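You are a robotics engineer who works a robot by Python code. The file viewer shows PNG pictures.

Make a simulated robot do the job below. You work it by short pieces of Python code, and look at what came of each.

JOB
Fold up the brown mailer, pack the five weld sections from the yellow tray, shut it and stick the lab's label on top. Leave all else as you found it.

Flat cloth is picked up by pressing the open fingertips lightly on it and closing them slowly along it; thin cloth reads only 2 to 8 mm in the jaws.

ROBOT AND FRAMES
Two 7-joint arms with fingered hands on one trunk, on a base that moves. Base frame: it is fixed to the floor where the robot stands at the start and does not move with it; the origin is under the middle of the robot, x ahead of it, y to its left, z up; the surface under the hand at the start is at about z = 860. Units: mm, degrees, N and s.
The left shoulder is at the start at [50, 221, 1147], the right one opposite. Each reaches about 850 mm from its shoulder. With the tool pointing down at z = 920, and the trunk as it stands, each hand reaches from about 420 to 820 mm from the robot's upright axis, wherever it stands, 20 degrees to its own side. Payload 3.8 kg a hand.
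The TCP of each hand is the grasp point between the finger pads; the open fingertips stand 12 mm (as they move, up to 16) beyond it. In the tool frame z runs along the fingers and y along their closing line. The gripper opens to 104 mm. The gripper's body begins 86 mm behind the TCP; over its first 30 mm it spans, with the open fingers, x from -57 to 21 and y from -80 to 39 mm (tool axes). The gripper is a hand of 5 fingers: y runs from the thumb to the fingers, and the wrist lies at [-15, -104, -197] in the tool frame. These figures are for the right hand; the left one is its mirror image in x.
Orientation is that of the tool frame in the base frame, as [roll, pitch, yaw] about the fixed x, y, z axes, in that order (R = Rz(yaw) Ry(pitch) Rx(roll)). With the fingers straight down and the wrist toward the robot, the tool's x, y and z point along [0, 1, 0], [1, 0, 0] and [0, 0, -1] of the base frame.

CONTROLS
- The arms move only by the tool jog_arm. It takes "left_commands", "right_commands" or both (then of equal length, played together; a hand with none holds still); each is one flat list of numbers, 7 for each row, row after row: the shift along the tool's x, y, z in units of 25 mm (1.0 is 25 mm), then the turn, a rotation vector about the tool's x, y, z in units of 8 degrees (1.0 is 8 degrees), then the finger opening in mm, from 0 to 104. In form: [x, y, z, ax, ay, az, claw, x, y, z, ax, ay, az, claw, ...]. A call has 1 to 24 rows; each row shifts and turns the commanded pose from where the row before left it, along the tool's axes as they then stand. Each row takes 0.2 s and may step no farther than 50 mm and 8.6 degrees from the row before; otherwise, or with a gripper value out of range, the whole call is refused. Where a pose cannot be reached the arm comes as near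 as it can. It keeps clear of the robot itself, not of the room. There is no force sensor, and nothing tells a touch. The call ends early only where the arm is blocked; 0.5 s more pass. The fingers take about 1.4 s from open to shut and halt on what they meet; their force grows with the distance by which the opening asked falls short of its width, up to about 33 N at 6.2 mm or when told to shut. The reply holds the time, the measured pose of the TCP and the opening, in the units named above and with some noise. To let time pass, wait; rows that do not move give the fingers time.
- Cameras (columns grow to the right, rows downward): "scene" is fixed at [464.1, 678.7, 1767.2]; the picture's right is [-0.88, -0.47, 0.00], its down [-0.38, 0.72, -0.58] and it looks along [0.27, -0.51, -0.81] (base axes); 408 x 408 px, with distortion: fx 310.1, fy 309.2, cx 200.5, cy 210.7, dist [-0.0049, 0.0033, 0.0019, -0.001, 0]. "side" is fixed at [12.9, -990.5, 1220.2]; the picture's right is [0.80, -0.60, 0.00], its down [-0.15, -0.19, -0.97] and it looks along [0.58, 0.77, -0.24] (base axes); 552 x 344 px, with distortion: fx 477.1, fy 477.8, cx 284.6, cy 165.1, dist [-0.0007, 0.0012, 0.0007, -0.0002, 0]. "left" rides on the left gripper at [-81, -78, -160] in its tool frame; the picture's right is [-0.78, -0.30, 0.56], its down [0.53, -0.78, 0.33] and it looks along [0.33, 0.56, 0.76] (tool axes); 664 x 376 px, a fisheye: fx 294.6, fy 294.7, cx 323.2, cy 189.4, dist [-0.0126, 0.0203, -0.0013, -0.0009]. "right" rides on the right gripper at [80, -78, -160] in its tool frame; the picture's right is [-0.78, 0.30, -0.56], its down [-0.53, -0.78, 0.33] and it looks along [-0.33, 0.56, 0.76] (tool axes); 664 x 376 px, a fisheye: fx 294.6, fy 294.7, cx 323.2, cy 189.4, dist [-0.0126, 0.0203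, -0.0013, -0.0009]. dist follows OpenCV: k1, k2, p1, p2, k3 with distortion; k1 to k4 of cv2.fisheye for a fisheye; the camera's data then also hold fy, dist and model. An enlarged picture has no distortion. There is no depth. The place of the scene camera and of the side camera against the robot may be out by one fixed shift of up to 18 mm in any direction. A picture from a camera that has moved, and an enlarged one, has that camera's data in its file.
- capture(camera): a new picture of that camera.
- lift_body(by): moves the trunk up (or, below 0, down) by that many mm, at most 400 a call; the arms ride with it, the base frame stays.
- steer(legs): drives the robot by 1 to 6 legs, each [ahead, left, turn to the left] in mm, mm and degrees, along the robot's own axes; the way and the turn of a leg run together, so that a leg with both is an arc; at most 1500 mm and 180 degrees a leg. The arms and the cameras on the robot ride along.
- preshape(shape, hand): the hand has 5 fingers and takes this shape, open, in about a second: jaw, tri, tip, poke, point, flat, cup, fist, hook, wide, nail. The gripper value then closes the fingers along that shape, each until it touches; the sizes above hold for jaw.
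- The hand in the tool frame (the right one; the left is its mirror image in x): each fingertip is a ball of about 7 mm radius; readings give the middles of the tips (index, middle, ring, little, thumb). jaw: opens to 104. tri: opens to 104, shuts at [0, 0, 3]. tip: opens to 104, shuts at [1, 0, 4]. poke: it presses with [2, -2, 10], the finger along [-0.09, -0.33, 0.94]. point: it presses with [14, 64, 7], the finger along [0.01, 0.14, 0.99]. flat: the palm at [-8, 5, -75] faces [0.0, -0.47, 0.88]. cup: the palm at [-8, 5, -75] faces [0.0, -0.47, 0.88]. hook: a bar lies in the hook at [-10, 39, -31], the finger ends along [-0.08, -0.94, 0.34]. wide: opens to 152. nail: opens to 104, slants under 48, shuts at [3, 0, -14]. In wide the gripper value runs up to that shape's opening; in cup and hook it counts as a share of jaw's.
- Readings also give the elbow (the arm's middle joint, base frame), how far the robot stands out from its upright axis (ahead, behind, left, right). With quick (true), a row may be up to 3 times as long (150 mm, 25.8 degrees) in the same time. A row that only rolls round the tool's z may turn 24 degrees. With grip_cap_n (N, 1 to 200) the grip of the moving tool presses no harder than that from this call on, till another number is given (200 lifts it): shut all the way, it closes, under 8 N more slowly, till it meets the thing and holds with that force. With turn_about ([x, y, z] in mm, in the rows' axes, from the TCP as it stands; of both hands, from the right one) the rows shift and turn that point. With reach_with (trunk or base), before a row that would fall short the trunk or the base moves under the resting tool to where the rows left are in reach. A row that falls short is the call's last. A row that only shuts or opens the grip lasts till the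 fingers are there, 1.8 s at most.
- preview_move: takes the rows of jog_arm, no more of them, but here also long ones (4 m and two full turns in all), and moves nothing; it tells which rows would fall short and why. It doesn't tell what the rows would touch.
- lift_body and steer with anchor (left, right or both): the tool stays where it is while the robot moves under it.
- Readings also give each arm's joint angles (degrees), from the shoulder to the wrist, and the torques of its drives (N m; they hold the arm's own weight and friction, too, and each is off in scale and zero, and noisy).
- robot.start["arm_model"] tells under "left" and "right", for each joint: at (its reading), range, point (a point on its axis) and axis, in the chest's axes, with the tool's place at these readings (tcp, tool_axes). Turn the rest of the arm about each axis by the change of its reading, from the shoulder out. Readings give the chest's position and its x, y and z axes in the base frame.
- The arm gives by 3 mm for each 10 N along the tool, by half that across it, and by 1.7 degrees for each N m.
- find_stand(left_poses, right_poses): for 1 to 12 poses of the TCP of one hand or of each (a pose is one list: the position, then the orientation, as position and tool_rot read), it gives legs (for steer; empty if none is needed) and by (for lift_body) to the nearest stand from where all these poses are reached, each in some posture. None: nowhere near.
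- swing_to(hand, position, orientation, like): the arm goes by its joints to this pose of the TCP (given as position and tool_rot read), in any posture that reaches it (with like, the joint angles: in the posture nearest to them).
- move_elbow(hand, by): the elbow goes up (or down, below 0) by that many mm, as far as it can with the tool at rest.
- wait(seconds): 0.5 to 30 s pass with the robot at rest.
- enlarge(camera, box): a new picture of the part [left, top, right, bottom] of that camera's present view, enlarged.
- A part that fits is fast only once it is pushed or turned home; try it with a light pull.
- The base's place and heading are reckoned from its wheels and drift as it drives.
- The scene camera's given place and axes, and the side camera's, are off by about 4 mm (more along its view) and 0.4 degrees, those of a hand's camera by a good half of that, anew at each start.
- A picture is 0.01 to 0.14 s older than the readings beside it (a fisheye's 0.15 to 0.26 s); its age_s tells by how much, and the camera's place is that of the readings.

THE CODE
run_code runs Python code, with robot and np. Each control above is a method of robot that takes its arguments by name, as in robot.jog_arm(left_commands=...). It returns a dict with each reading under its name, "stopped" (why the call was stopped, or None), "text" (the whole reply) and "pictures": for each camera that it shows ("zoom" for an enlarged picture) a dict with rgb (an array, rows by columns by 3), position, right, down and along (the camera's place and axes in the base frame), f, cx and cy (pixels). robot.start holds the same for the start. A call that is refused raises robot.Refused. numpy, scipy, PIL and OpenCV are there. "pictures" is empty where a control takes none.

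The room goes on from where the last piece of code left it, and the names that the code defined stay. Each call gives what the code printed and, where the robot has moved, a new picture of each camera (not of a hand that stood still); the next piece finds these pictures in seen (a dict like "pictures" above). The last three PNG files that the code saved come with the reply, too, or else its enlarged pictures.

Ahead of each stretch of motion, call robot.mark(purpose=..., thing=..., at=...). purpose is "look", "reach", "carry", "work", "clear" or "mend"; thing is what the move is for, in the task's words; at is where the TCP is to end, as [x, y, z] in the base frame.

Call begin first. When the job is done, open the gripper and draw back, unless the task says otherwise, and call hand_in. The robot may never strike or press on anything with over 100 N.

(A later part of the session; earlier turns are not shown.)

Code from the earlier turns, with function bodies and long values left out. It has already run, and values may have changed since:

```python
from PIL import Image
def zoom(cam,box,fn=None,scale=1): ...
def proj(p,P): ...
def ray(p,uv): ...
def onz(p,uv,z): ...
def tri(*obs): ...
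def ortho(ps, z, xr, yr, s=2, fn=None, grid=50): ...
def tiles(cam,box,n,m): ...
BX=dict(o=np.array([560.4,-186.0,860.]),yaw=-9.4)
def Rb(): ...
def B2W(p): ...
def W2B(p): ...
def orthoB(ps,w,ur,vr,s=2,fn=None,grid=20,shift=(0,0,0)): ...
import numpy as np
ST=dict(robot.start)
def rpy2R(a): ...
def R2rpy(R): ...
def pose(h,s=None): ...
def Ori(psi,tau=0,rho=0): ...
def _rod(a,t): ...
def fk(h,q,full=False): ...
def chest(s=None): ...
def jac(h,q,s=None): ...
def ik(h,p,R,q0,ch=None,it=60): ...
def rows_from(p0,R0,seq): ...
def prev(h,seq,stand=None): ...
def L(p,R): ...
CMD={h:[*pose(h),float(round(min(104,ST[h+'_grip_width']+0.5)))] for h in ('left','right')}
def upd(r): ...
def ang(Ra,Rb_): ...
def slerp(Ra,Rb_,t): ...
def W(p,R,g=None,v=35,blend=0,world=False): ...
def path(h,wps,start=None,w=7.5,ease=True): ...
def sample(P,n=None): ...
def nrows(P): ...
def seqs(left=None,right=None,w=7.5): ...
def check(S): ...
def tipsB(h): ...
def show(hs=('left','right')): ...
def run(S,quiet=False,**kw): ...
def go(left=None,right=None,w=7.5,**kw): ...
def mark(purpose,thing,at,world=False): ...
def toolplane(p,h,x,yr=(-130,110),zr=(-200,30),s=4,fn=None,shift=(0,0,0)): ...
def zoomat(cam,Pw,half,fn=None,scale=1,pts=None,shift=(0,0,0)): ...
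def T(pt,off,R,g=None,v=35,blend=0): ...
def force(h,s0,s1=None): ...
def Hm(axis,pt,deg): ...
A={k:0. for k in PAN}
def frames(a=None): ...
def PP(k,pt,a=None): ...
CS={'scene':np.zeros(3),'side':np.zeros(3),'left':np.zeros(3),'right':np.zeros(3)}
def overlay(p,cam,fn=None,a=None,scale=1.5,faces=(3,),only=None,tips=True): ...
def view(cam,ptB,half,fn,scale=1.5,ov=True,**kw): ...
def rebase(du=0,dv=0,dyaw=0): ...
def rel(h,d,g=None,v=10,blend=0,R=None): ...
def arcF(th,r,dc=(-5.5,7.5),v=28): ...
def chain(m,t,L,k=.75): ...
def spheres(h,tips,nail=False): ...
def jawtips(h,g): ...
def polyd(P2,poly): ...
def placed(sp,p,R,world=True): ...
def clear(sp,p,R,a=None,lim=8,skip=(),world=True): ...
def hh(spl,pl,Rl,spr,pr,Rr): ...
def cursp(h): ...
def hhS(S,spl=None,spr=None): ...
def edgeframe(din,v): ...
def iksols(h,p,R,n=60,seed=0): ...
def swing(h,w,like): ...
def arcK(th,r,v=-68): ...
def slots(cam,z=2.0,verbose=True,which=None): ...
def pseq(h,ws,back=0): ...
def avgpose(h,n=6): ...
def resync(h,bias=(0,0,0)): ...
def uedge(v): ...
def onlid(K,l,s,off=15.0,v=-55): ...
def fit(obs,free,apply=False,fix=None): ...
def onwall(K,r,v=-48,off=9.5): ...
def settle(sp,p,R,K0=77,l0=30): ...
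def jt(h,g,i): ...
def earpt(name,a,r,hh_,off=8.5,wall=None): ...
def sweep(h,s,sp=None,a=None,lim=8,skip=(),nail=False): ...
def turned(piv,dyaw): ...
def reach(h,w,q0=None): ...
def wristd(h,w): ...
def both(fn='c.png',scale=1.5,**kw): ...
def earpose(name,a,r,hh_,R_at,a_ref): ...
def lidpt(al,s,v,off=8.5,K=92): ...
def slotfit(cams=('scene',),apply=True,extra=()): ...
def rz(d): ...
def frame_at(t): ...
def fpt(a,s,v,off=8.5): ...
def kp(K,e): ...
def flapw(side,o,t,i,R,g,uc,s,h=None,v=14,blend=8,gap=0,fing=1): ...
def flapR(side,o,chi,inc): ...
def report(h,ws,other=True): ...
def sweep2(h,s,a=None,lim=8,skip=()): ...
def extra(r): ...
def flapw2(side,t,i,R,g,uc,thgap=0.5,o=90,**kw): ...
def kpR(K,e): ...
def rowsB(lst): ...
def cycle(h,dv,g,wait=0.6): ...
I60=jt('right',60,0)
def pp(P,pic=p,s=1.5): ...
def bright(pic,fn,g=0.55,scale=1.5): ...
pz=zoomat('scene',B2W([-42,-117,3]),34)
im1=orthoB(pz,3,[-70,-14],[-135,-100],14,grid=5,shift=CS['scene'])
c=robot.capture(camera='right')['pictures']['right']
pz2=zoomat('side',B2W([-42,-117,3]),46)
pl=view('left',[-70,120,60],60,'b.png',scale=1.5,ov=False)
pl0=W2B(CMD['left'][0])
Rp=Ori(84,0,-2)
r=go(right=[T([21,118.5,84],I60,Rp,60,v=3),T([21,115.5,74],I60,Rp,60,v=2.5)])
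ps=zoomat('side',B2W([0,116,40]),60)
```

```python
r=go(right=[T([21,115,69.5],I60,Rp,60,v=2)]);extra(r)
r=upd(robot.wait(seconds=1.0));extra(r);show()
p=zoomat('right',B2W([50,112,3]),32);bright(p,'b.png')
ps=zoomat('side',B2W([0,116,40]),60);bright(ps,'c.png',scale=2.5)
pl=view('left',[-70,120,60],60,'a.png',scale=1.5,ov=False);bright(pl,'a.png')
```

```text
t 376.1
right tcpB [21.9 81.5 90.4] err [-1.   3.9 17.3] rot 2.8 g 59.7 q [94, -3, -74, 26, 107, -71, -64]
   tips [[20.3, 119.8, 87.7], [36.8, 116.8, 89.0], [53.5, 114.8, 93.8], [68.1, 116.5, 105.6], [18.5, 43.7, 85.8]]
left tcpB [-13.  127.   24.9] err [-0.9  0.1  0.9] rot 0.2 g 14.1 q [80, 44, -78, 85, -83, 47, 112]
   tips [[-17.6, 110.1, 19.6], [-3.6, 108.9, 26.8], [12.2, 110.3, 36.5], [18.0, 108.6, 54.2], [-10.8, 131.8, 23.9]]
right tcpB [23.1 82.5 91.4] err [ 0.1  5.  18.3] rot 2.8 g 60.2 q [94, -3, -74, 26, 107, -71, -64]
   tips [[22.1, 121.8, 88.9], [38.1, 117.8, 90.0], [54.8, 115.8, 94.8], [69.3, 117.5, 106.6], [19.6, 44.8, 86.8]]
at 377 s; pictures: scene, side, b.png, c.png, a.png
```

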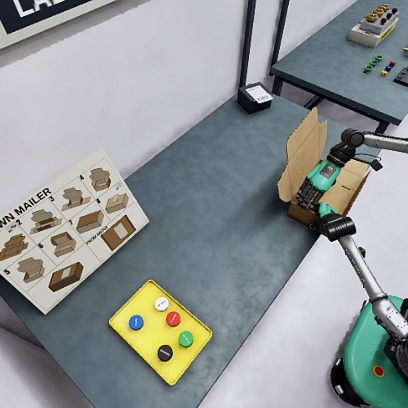

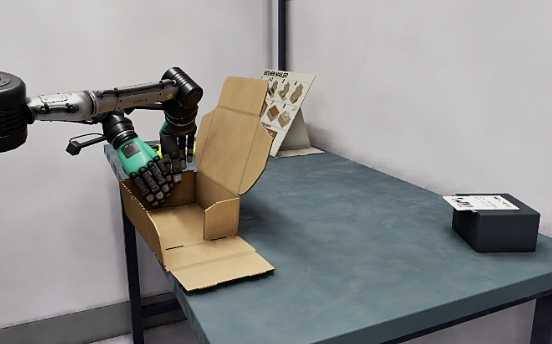

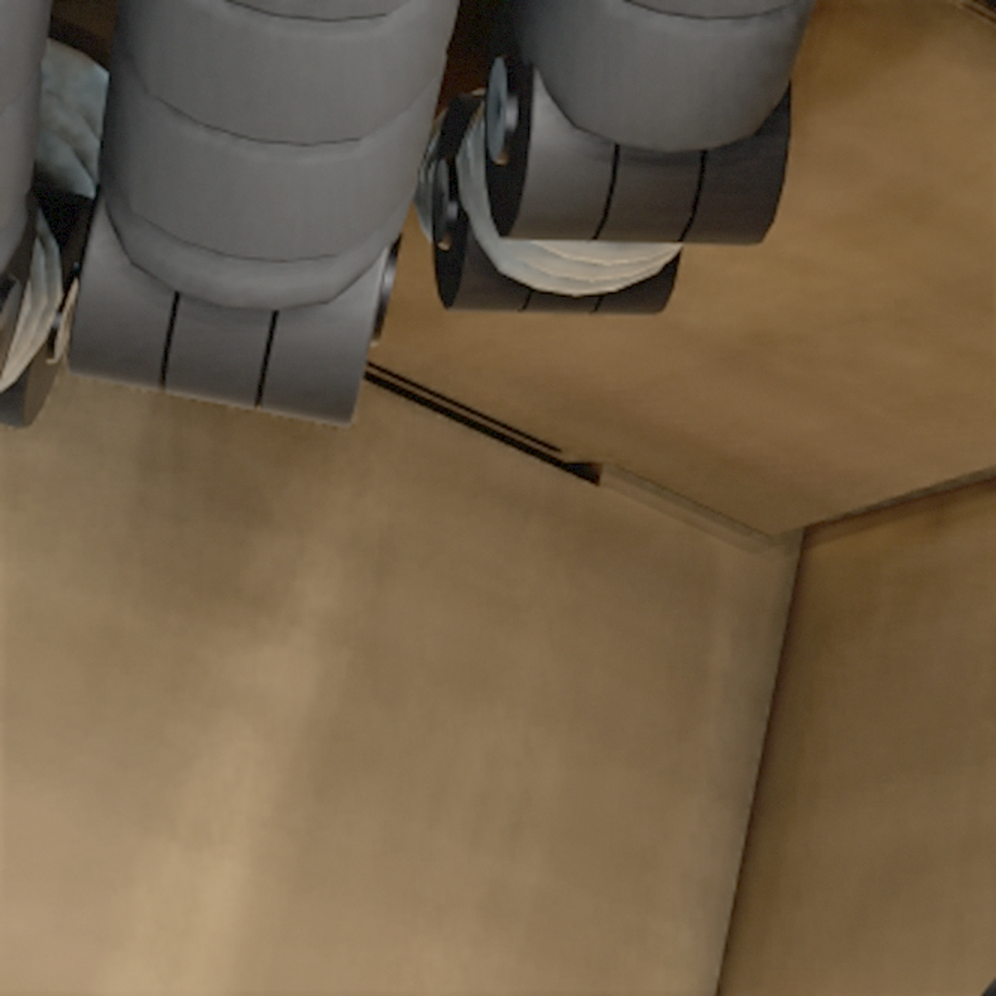

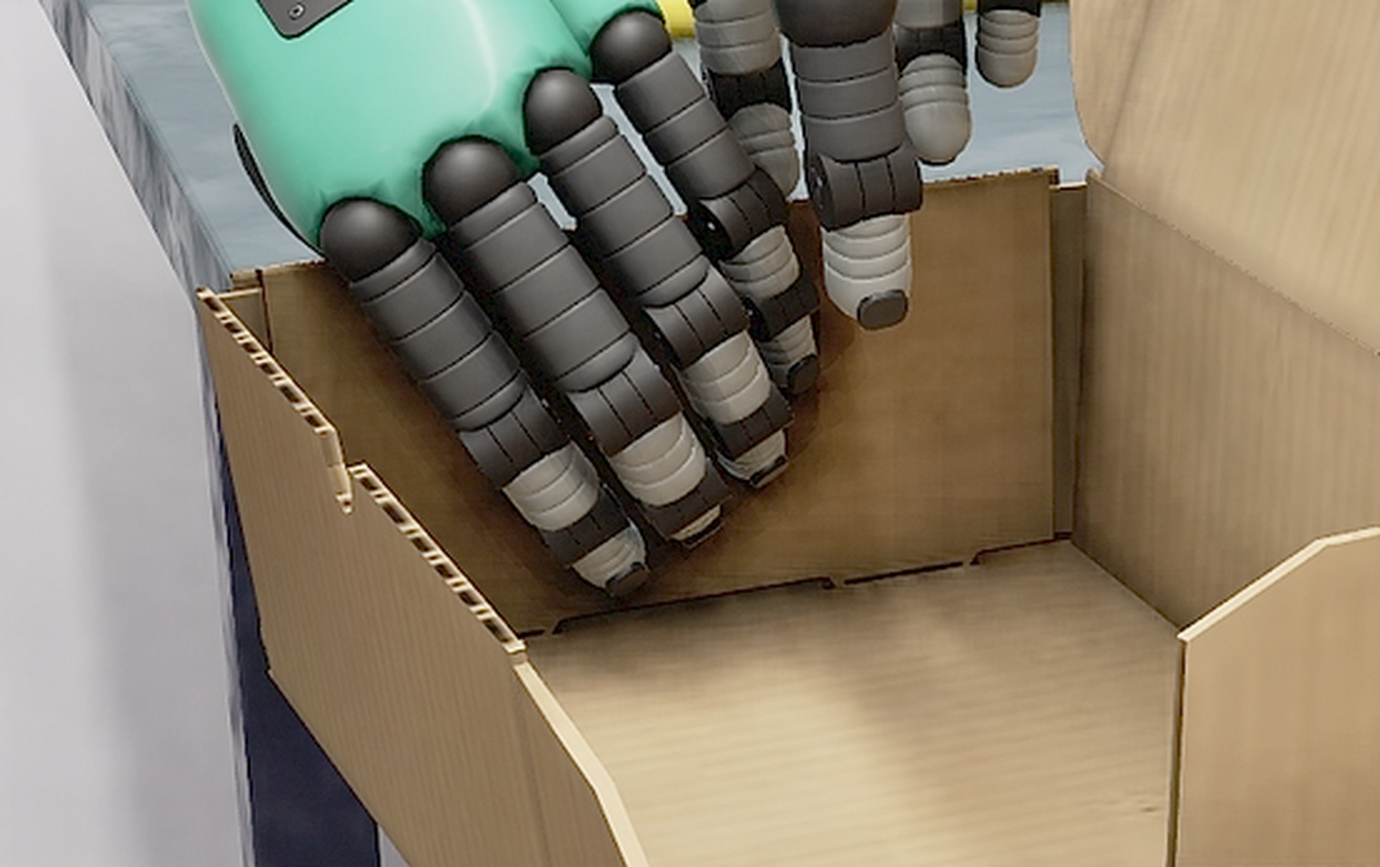

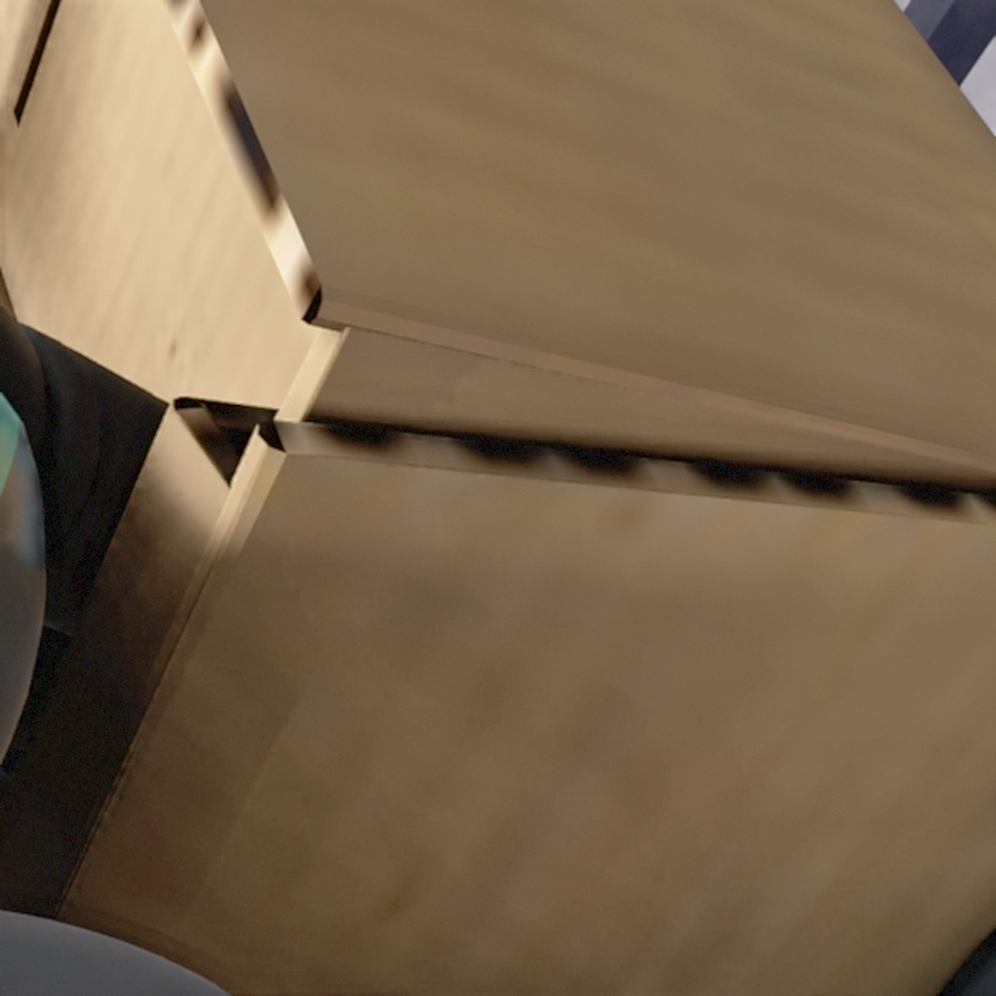

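```python
import inspect
import types
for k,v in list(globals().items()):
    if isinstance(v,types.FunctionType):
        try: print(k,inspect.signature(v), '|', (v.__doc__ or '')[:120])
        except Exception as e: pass
print(BX,A)
show()
print({k:v for k,v in ST.items() if k not in('arm_model',)})
```

```text
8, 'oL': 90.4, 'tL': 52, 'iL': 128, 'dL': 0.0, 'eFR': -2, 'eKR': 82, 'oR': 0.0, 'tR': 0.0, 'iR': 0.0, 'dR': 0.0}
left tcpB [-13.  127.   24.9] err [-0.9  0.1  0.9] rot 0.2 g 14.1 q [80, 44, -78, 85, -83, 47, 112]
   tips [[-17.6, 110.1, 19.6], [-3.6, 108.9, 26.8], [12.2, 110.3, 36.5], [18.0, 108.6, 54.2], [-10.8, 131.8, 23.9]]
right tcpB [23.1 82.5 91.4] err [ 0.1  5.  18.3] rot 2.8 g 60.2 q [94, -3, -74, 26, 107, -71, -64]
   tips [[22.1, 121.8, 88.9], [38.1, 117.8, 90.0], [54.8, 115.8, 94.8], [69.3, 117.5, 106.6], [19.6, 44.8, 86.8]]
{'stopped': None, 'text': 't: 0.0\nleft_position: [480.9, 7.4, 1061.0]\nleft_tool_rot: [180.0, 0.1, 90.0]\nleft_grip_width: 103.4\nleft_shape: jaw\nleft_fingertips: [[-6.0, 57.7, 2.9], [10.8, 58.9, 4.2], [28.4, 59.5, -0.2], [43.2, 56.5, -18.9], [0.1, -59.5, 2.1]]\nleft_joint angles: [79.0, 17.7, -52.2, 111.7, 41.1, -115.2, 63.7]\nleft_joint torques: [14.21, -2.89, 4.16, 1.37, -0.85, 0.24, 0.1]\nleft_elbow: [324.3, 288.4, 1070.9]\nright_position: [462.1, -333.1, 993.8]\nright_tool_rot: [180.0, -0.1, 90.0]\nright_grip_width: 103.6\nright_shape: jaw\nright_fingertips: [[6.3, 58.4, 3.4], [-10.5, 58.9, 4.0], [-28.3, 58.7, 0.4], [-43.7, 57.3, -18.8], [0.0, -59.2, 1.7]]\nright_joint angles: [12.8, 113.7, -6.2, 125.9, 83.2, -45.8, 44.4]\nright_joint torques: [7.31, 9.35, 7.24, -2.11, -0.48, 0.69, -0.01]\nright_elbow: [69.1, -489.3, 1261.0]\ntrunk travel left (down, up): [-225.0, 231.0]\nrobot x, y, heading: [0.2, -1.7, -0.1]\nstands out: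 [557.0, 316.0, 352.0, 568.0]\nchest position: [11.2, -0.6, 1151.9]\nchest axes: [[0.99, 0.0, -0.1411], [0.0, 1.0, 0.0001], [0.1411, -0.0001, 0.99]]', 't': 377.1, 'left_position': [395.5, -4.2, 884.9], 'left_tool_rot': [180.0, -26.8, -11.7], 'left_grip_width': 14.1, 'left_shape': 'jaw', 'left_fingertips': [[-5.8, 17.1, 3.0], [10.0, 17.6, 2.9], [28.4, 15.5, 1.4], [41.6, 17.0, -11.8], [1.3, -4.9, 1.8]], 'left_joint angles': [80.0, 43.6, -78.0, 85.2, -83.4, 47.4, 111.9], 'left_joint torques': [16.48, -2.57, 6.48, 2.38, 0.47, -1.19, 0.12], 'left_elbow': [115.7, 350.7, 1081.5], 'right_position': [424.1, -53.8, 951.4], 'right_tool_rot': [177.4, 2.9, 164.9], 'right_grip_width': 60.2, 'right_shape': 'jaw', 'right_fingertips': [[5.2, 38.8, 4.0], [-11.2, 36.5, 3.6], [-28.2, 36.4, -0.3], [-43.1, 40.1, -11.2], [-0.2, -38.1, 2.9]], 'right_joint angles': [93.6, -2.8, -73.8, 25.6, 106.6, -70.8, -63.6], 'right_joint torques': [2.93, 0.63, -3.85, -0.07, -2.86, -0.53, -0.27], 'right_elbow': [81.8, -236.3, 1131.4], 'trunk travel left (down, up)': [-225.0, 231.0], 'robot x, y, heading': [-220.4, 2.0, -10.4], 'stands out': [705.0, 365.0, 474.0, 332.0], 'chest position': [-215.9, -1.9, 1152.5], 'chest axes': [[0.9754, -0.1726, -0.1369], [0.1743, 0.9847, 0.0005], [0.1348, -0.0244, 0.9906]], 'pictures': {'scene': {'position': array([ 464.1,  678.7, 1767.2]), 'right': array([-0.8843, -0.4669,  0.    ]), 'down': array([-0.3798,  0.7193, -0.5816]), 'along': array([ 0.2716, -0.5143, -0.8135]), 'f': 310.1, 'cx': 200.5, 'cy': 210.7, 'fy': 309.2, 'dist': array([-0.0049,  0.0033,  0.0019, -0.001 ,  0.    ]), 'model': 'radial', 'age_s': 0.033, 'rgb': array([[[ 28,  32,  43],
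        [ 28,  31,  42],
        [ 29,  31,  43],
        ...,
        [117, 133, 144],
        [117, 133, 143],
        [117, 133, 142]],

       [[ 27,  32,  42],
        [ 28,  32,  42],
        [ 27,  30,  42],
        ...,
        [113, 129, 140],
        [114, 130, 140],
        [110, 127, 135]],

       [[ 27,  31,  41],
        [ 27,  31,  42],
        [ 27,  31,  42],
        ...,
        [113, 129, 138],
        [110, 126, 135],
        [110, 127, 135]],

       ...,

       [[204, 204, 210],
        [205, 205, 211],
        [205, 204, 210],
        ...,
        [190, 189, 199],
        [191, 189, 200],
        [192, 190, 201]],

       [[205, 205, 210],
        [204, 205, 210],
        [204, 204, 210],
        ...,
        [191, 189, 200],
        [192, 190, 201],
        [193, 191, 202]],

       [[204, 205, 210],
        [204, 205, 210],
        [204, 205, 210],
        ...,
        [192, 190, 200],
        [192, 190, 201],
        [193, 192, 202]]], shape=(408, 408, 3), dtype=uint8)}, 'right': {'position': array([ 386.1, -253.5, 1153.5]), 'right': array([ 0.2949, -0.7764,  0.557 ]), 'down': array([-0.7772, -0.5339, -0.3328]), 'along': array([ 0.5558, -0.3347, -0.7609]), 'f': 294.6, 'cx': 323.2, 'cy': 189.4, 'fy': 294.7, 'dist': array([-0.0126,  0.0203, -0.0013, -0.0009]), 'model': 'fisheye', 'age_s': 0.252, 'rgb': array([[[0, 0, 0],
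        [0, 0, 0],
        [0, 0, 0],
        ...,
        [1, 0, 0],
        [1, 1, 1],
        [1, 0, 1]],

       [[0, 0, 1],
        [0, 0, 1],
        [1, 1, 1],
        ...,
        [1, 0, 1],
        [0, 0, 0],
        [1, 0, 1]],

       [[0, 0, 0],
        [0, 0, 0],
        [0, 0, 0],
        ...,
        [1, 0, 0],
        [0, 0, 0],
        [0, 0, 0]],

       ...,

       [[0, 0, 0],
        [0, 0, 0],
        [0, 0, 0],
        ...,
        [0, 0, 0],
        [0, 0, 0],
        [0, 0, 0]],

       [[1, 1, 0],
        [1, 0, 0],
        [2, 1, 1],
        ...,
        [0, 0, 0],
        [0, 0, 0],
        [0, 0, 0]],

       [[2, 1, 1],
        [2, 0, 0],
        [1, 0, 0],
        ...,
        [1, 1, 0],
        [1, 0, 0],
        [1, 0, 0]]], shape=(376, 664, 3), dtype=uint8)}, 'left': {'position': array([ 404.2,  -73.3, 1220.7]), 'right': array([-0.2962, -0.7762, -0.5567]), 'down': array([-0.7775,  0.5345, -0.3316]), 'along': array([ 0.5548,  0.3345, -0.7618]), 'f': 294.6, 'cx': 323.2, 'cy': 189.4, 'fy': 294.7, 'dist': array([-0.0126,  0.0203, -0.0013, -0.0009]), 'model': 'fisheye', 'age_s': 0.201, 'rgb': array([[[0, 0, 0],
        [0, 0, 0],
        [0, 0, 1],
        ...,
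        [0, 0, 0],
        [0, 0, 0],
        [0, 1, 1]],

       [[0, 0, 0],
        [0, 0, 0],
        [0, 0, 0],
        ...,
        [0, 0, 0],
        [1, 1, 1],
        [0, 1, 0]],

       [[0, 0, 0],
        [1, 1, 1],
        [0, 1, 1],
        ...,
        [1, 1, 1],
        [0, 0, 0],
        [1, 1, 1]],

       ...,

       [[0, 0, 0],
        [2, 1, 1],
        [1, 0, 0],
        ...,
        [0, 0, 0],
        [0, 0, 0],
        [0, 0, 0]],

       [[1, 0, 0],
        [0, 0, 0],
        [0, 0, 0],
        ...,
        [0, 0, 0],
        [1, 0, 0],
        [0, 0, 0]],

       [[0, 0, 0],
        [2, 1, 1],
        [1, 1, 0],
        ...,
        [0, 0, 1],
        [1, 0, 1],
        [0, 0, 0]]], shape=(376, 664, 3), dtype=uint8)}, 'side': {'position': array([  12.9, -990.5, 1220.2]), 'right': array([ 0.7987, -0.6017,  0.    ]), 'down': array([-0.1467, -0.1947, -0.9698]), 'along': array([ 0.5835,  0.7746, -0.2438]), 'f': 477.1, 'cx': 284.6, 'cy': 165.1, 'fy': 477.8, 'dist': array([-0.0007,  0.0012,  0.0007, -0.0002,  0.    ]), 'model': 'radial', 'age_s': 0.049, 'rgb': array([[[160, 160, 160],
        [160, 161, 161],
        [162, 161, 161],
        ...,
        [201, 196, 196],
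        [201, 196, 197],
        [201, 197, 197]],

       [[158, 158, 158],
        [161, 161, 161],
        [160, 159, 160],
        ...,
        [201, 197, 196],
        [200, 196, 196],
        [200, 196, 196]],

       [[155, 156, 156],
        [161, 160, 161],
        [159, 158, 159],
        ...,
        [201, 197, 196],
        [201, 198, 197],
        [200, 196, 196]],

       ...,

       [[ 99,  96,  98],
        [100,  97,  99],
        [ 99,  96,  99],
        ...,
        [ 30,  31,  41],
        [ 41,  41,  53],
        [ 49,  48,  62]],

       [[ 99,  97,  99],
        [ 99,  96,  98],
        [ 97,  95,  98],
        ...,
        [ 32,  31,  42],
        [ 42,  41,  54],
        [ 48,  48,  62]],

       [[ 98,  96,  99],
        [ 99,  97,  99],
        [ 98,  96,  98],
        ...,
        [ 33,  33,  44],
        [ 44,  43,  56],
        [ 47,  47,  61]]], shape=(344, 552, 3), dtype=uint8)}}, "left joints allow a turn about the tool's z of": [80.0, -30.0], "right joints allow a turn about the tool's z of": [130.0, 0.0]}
at 377 s; pictures: none, as the robot has not moved
```

```python
import types
s=''
for k,v in list(globals().items()):
    if isinstance(v,types.FunctionType):
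        try: s+=k+str(inspect.signature(v))+' '+(v.__doc__ or '')[:100]+'\n'
        except Exception as e: pass
print(s)
print(BX,A)
p=view('scene',[30,0,40],75,'a.png',scale=2.2,ov=False)
p=view('side',[30,0,40],130,'b.png',scale=2,ov=False)
both()
```

```text
zoom(cam, box, fn=None, scale=1) 
proj(p, P) 
ray(p, uv) 
onz(p, uv, z) 
tri(*obs) 
ortho(ps, z, xr, yr, s=2, fn=None, grid=50) 
tiles(cam, box, n, m) 
rz(d) 
Rb() 
B2W(p) 
W2B(p) 
orthoB(ps, w, ur, vr, s=2, fn=None, grid=20, shift=(0, 0, 0)) 
rpy2R(a) 
R2rpy(R) 
pose(h, s=None) 
Ori(psi, tau=0, rho=0) tool orientation in the box frame: heading psi, forward tilt tau, roll rho about heading
_rod(a, t) 
fk(h, q, full=False) 
chest(s=None) 
jac(h, q, s=None) 
ik(h, p, R, q0, ch=None, it=60) 
rows_from(p0, R0, seq) 
prev(h, seq, stand=None) seq in box frame (p,R); stand=(u,v,yaw) hypothetical robot axis in box frame
L(p, R) 
upd(r) 
ang(Ra, Rb_) 
slerp(Ra, Rb_, t) 
W(p, R, g=None, v=35, blend=0, world=False) waypoint, box frame unless world; v: mm per row on the way to it; blend: corner radius at it
path(h, wps, start=None, w=7.5, ease=True) 
sample(P, n=None) 
nrows(P) 
seqs(left=None, right=None, w=7.5) 
check(S) 
tipsB(h) 
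show(hs=('left', 'right')) 
run(S, quiet=False, **kw) 
go(left=None, right=None, w=7.5, **kw) 
mark(purpose, thing, at, world=False) 
resync(h, bias=(0, 0, 0)) 
toolplane(p, h, x, yr=(-130, 110), zr=(-200, 30), s=4, fn=None, shift=(0, 0, 0)) 
zoomat(cam, Pw, half, fn=None, scale=1, pts=None, shift=(0, 0, 0)) 
T(pt, off, R, g=None, v=35, blend=0) waypoint that puts tool point off at box point pt
force(h, s0, s1=None) 
arcF(th, r, dc=(-5.5, 7.5), v=28) 
Hm(axis, pt, deg) 
frames(a=None) 
PP(k, pt, a=None) 
overlay(p, cam, fn=None, a=None, scale=1.5, faces=(3,), only=None, tips=True) 
view(cam, ptB, half, fn, scale=1.5, ov=True, **kw) 
rebase(du=0, dv=0, dyaw=0) 
rel(h, d, g=None, v=10, blend=0, R=None) 
chain(m, t, L, k=0.75) 
spheres(h, tips, nail=False) 
jawtips(h, g) 
polyd(P2, poly) 
placed(sp, p, R, world=True) 
clear(sp, p, R, a=None, lim=8, skip=(), world=True) 
hh(spl, pl, Rl, spr, pr, Rr) 
cursp(h) 
hhS(S, spl=None, spr=None) 
edgeframe(din, v) 
iksols(h, p, R, n=60, seed=0) 
swing(h, w, like) 
arcK(th, r, v=-68) 
least_squares(fun, x0, jac='2-point', bounds=(-inf, inf), method='trf', ftol=1e-08, xtol=1e-08, gtol=1e-08, x_scale=None, loss='linear', f_scale=1.0, diff_step=None, tr_solver=None, tr_options=None, jac_sparsity=None, max_nfev=None, verbose=0, args=(), kwargs=None, callback=None, workers=None) Solve a nonlinear least-squares problem with bounds on the variables.

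Given the residuals f(x) (an 
fit(obs, free, apply=False, fix=None) 
slots(cam, z=2.0, verbose=True, which=None) 
pseq(h, ws, back=0) 
avgpose(h, n=6) 
uedge(v) 
onlid(K, l, s, off=15.0, v=-55) 
onwall(K, r, v=-48, off=9.5) 
settle(sp, p, R, K0=77, l0=30) quasi-static: lid pushed by the hand's body
jt(h, g, i) 
earpt(name, a, r, hh_, off=8.5, wall=None) point off the ear's outer face; a ear angle, r from its crease, hh_ up the wall
sweep(h, s, sp=None, a=None, lim=8, skip=(), nail=False) 
turned(piv, dyaw) 
reach(h, w, q0=None) 
wristd(h, w) 
both(fn='c.png', scale=1.5, **kw) 
earpose(name, a, r, hh_, R_at, a_ref) tool pose riding on an ear; R_at is the tool orientation at angles a_ref
lidpt(al, s, v, off=8.5, K=92) 
slotfit(cams=('scene',), apply=True, extra=()) 
frame_at(t) 
fpt(a, s, v, off=8.5) 
kp(K, e) 
flapw(side, o, t, i, R, g, uc, s, h=None, v=14, blend=8, gap=0, fing=1) waypoint with the fingers touching the inner wall's outer face
flapR(side, o, chi, inc) tool orientation in the flap's frame: chi 0 = fingers along +u, 90 = toward the hinge; inc>0 points 
report(h, ws, other=True) 
sweep2(h, s, a=None, lim=8, skip=()) 
extra(r) 
flapw2(side, t, i, R, g, uc, thgap=0.5, o=90, **kw) 
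kpR(K, e) 
rowsB(lst) 
cycle(h, dv, g, wait=0.6) 
pp(P, pic={'position': array([ 311.4, -103.4, 1120.9]), 'right': array([0.7998, 0.0416, 0.5989]), 'down': array([ 0.2746, -0.9125, -0.3034]), 'along': array([ 0.5338,  0.4071, -0.7411]), 'f': 1353.6, 'cx': 347.5, 'cy': 254.7, 'age_s': 0.257, 'rgb': array([[[102, 205, 175],
        [102, 205, 176],
        [103, 207, 177],
        ...,
        [108, 129, 136],
        [108, 128, 136],
        [109, 129, 136]],

       [[102, 205, 175],
        [103, 206, 177],
        [101, 205, 175],
        ...,
        [108, 129, 136],
        [108, 128, 136],
        [108, 128, 136]],

       [[102, 206, 176],
        [103, 207, 177],
        [102, 207, 176],
        ...,
        [108, 129, 137],
        [109, 130, 137],
        [109, 129, 137]],

       ...,

       [[131,  99,  65],
        [132, 100,  66],
        [132,  99,  65],
        ...,
        [ 32,  32,  32],
        [ 32,  32,  32],
        [ 33,  32,  33]],

       [[133, 100,  67],
        [133, 101,  66],
        [133, 101,  66],
        ...,
        [ 34,  34,  34],
        [ 35,  34,  35],
        [ 36,  35,  35]],

       [[129,  97,  64],
        [132, 101,  67],
        [134, 102,  67],
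        ...,
        [ 34,  33,  32],
        [ 35,  34,  34],
        [ 36,  34,  35]]], shape=(664, 664, 3), dtype=uint8)}, s=1.5) 
bright(pic, fn, g=0.55, scale=1.5) 

{'o': array([ 388.23046014, -131.64188552,  860.        ]), 'yaw': np.float64(-9.124229142911778)} {'base': 0.0, 'F': 83.6, 'K': 88, 'lid': -16, 'tuck': 0.7, 'eFL': 93, 'eKL': 88, 'oL': 90.4, 'tL': 52, 'iL': 128, 'dL': 0.0, 'eFR': -2, 'eKR': 82, 'oR': 0.0, 'tR': 0.0, 'iR': 0.0, 'dR': 0.0}
at 377 s; pictures: a.png, b.png, c.png
```

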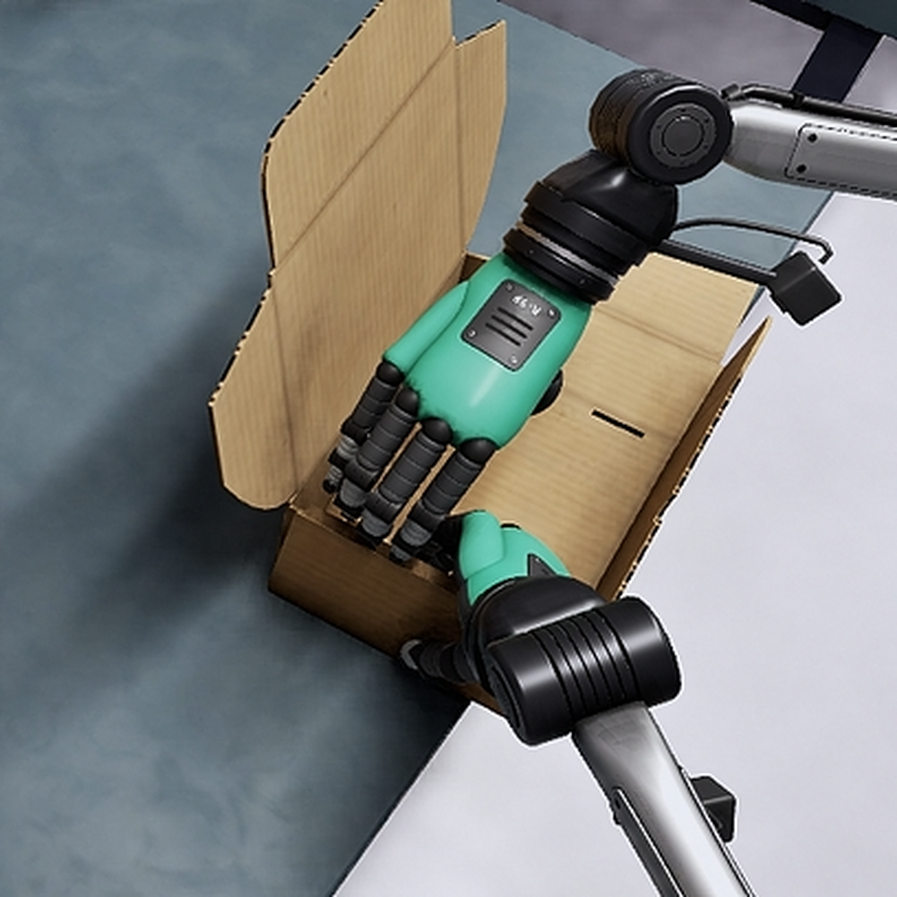

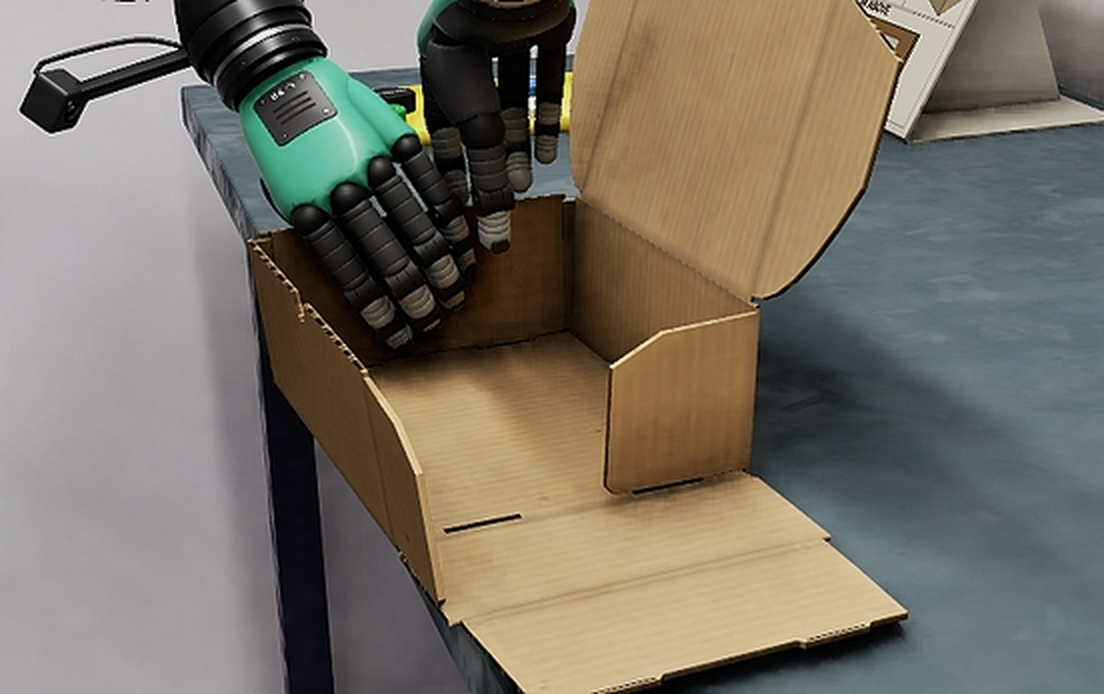

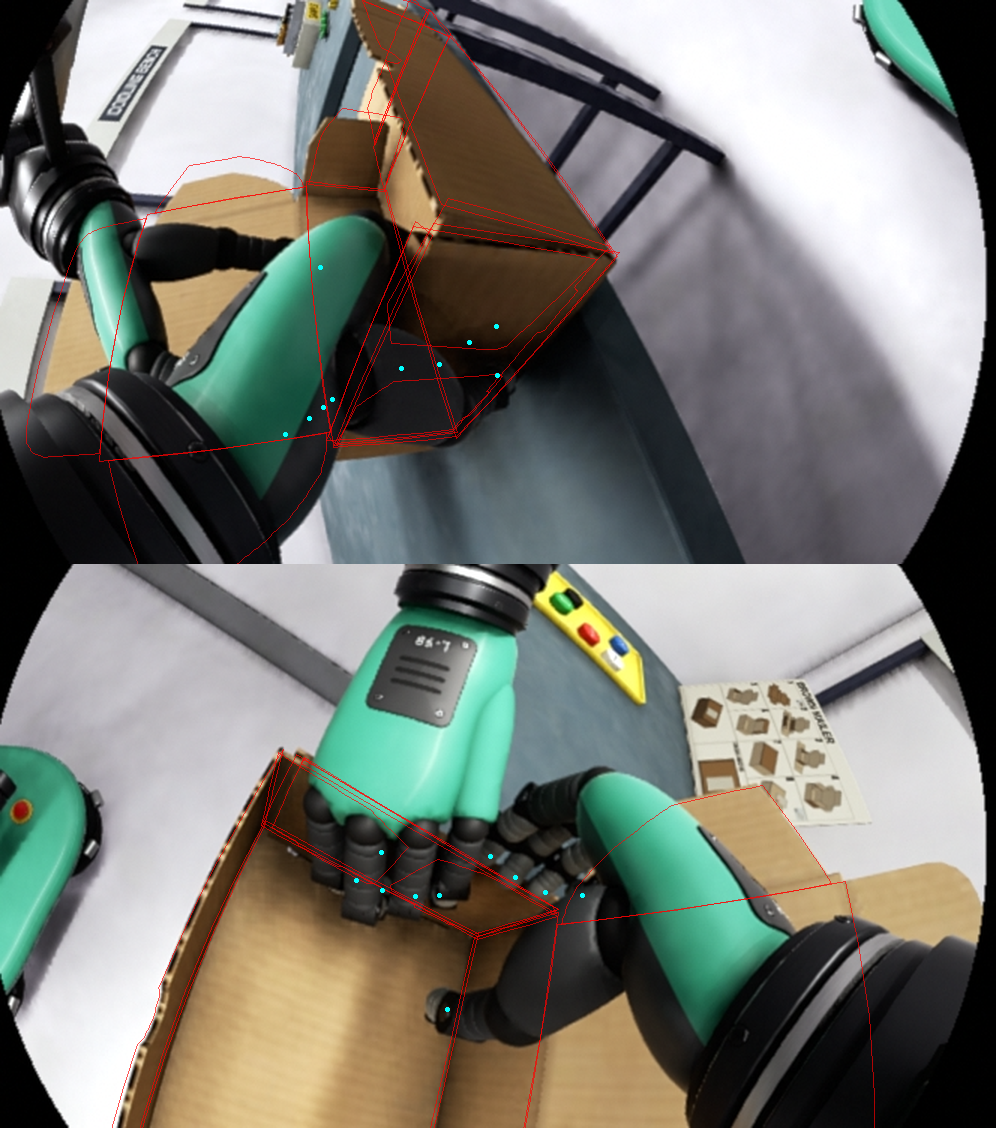

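```python
tgt=W2B(CMD['right'][0])+[0,-6,42]
mark('clear','left side wall of the mailer',tgt)
r=go(right=[rel('right',[0,0,20],v=10,blend=3),W(tgt,Rb().T@CMD['right'][1],v=12)])
extra(r); show(['left'])
p=view('scene',[0,115,50],32,'a.png',scale=2.2,ov=False)
p=view('side',[0,115,40],45,'b.png',scale=2,ov=False)
p=zoomat('right',B2W([30,115,35]),110); bright(p,'c.png',scale=1.5)
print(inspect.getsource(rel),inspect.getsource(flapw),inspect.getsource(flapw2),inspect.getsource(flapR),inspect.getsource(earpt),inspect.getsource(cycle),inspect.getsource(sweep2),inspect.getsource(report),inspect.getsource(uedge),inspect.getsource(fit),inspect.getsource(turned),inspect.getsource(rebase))
```

```text
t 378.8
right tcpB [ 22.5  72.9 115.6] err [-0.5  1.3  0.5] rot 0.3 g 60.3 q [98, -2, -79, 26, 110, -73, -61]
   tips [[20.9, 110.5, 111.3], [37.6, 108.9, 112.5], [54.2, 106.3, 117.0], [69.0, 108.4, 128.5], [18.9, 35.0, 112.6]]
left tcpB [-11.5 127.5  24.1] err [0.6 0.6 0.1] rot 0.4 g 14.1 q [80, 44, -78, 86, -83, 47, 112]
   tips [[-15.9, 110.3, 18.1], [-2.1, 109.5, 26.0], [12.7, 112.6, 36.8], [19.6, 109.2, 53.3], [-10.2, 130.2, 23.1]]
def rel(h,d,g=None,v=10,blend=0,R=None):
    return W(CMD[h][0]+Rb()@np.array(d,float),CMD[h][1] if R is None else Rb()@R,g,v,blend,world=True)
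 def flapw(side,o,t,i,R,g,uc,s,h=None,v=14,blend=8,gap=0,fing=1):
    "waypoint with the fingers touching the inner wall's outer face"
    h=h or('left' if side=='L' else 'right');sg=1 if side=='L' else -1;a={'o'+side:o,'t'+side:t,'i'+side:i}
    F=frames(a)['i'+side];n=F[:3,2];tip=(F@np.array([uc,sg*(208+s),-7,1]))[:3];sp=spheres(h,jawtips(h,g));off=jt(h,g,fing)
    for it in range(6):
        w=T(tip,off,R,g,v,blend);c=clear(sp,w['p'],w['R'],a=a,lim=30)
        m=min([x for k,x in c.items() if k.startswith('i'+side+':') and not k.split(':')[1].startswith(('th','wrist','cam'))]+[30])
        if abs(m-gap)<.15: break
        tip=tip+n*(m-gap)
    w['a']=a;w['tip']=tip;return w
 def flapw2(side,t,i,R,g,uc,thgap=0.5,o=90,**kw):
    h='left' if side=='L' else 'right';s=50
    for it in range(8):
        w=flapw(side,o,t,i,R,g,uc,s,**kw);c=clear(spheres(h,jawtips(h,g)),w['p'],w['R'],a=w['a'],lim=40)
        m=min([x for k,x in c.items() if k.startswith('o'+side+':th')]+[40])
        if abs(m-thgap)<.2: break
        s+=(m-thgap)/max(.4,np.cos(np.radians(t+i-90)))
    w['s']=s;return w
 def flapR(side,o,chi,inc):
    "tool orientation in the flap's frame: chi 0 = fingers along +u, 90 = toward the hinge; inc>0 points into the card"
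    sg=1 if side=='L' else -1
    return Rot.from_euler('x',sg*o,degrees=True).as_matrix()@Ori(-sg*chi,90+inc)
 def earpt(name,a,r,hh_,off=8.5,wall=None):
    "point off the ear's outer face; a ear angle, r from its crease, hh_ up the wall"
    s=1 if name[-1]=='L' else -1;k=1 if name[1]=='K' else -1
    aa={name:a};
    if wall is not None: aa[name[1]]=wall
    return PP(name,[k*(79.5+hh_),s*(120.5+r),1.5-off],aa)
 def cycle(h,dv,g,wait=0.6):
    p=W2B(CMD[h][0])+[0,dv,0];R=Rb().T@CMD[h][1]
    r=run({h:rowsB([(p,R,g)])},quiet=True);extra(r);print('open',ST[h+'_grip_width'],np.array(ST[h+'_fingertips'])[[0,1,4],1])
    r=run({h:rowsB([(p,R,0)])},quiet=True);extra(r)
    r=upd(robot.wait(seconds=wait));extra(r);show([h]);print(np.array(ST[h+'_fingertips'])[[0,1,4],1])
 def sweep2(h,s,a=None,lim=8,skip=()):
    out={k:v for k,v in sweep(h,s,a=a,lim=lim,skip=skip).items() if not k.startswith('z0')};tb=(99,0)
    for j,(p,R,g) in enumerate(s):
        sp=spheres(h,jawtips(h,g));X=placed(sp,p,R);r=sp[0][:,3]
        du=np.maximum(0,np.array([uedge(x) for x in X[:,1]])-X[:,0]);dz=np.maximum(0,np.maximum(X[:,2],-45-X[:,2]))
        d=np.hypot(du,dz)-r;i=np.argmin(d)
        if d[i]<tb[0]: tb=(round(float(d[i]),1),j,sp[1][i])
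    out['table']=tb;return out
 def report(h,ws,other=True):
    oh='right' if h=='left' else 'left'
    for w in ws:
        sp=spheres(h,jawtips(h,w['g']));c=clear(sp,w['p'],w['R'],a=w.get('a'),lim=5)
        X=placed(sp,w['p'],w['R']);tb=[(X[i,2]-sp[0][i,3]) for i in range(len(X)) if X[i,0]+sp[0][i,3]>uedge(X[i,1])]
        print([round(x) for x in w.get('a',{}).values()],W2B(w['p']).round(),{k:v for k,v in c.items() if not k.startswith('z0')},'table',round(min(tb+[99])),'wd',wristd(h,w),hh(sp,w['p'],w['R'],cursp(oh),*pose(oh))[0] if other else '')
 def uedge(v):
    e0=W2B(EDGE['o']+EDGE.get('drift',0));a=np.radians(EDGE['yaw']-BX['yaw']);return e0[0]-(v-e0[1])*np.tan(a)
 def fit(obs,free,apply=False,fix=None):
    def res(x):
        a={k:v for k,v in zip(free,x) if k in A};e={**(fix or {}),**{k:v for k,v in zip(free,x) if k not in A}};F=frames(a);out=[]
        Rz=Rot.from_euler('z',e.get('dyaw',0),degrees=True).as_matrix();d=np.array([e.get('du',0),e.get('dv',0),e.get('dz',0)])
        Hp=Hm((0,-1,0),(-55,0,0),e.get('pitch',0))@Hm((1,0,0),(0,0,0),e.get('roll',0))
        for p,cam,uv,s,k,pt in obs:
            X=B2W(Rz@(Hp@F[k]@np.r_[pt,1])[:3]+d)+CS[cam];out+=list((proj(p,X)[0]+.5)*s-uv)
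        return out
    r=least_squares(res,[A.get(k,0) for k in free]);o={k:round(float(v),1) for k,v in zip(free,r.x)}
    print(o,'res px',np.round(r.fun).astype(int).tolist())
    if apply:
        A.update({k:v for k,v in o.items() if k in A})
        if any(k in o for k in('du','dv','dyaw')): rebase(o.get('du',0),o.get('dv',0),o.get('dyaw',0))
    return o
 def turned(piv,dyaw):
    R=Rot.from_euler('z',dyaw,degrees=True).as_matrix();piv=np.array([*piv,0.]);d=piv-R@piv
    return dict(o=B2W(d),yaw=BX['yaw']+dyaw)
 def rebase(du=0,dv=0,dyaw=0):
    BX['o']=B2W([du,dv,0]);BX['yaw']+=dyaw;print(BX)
at 379 s; pictures: scene, right, side, a.png, b.png, c.png
```

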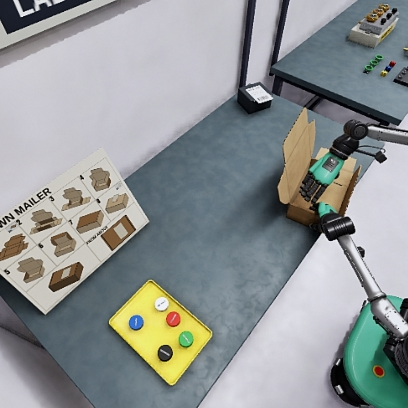

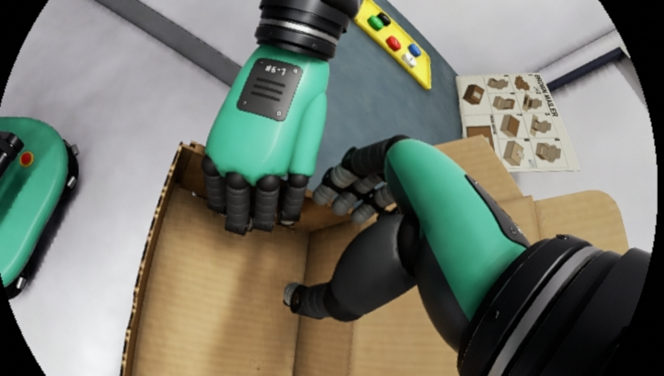

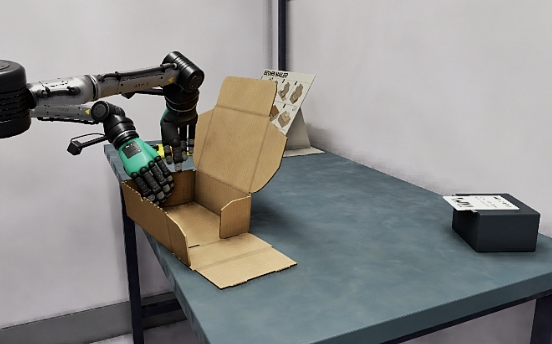

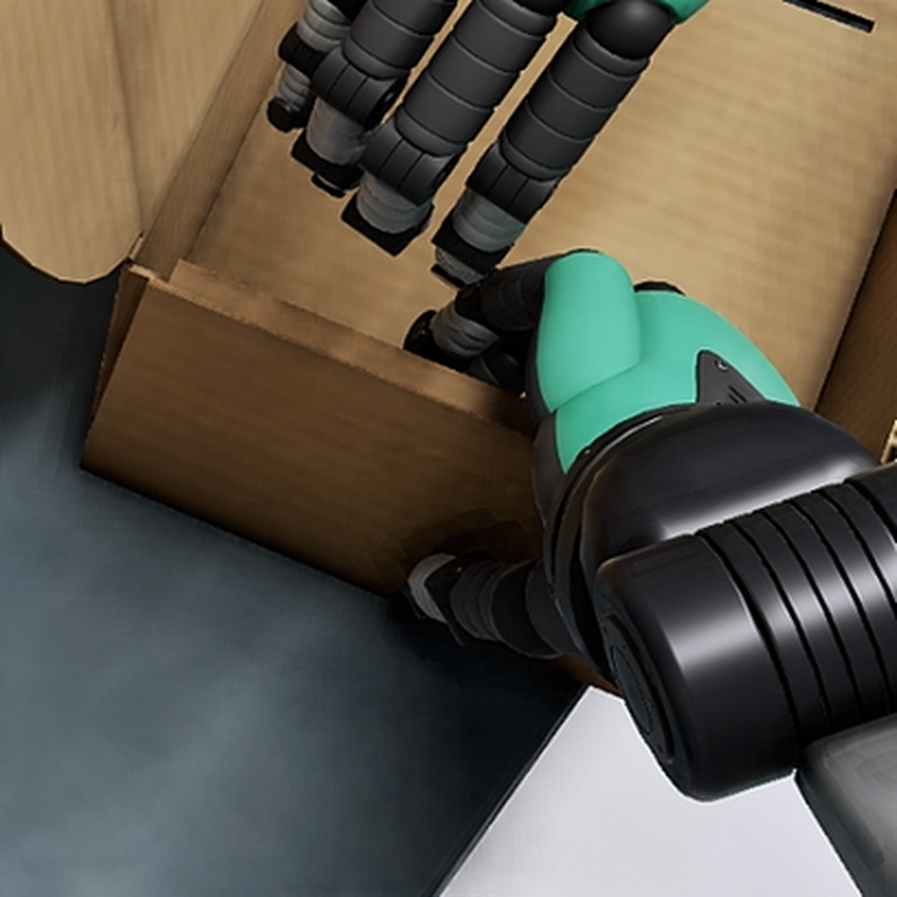

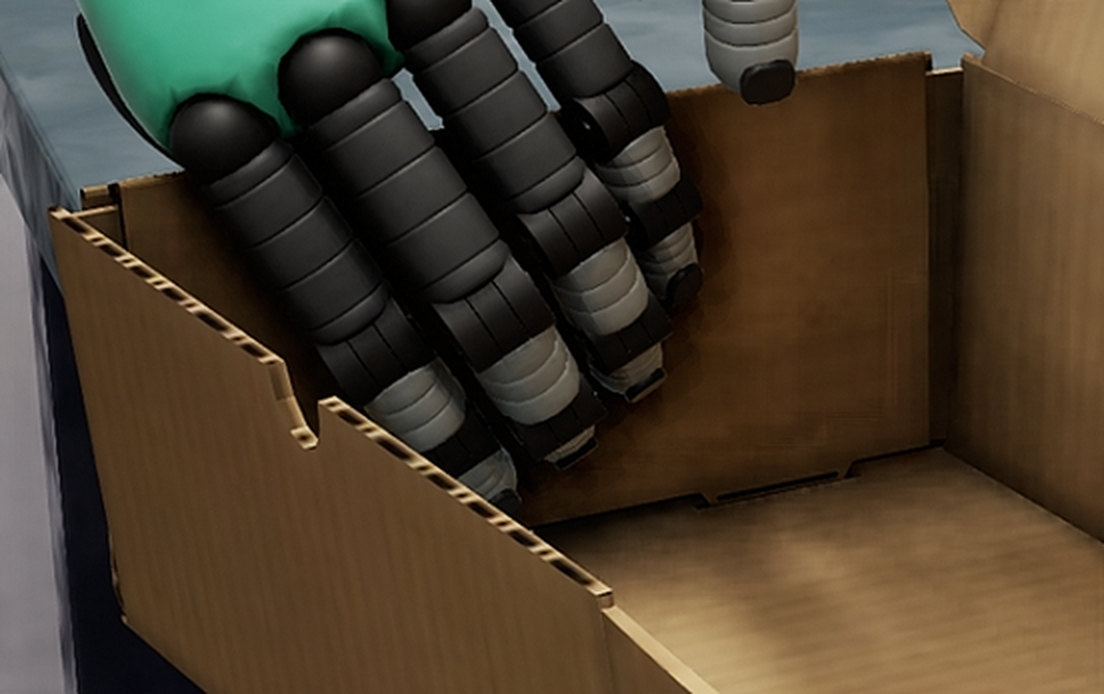

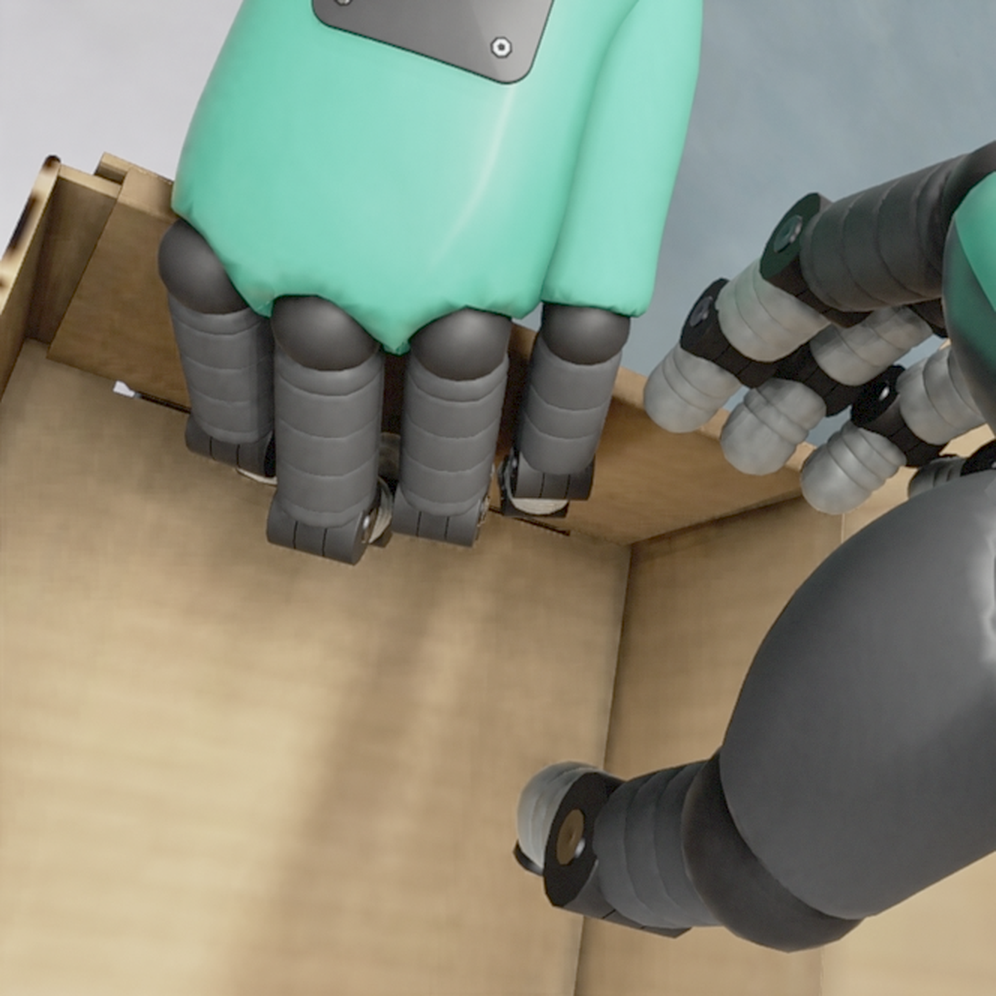

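```python
p1=zoomat('right',B2W([-50,114,5]),40); bright(p1,'a.png',scale=1.5)
p2=zoomat('right',B2W([50,114,5]),40); bright(p2,'b.png',scale=1.5)
p3=zoomat('side',B2W([42,114,5]),23); 
p4=zoomat('side',B2W([42,-284,2]),23)
def br(x,g=.55): return (255*(x/255.)**g).astype(np.uint8)
im=Image.fromarray(np.vstack([br(p3['rgb']),br(p4['rgb'],.8)]));im.resize((int(im.width*1.7),int(im.height*1.7)),Image.LANCZOS).save('c.png')
print(p1['f'],p1['position'],W2B(p1['position']),p3['f'],p4['f'])
```

```text
2011.1 [ 319.7 -117.4 1130.1] [-69.92174871   3.19442117 270.1       ] 5716.2 5716.2
at 379 s; pictures: a.png, b.png, c.png
```

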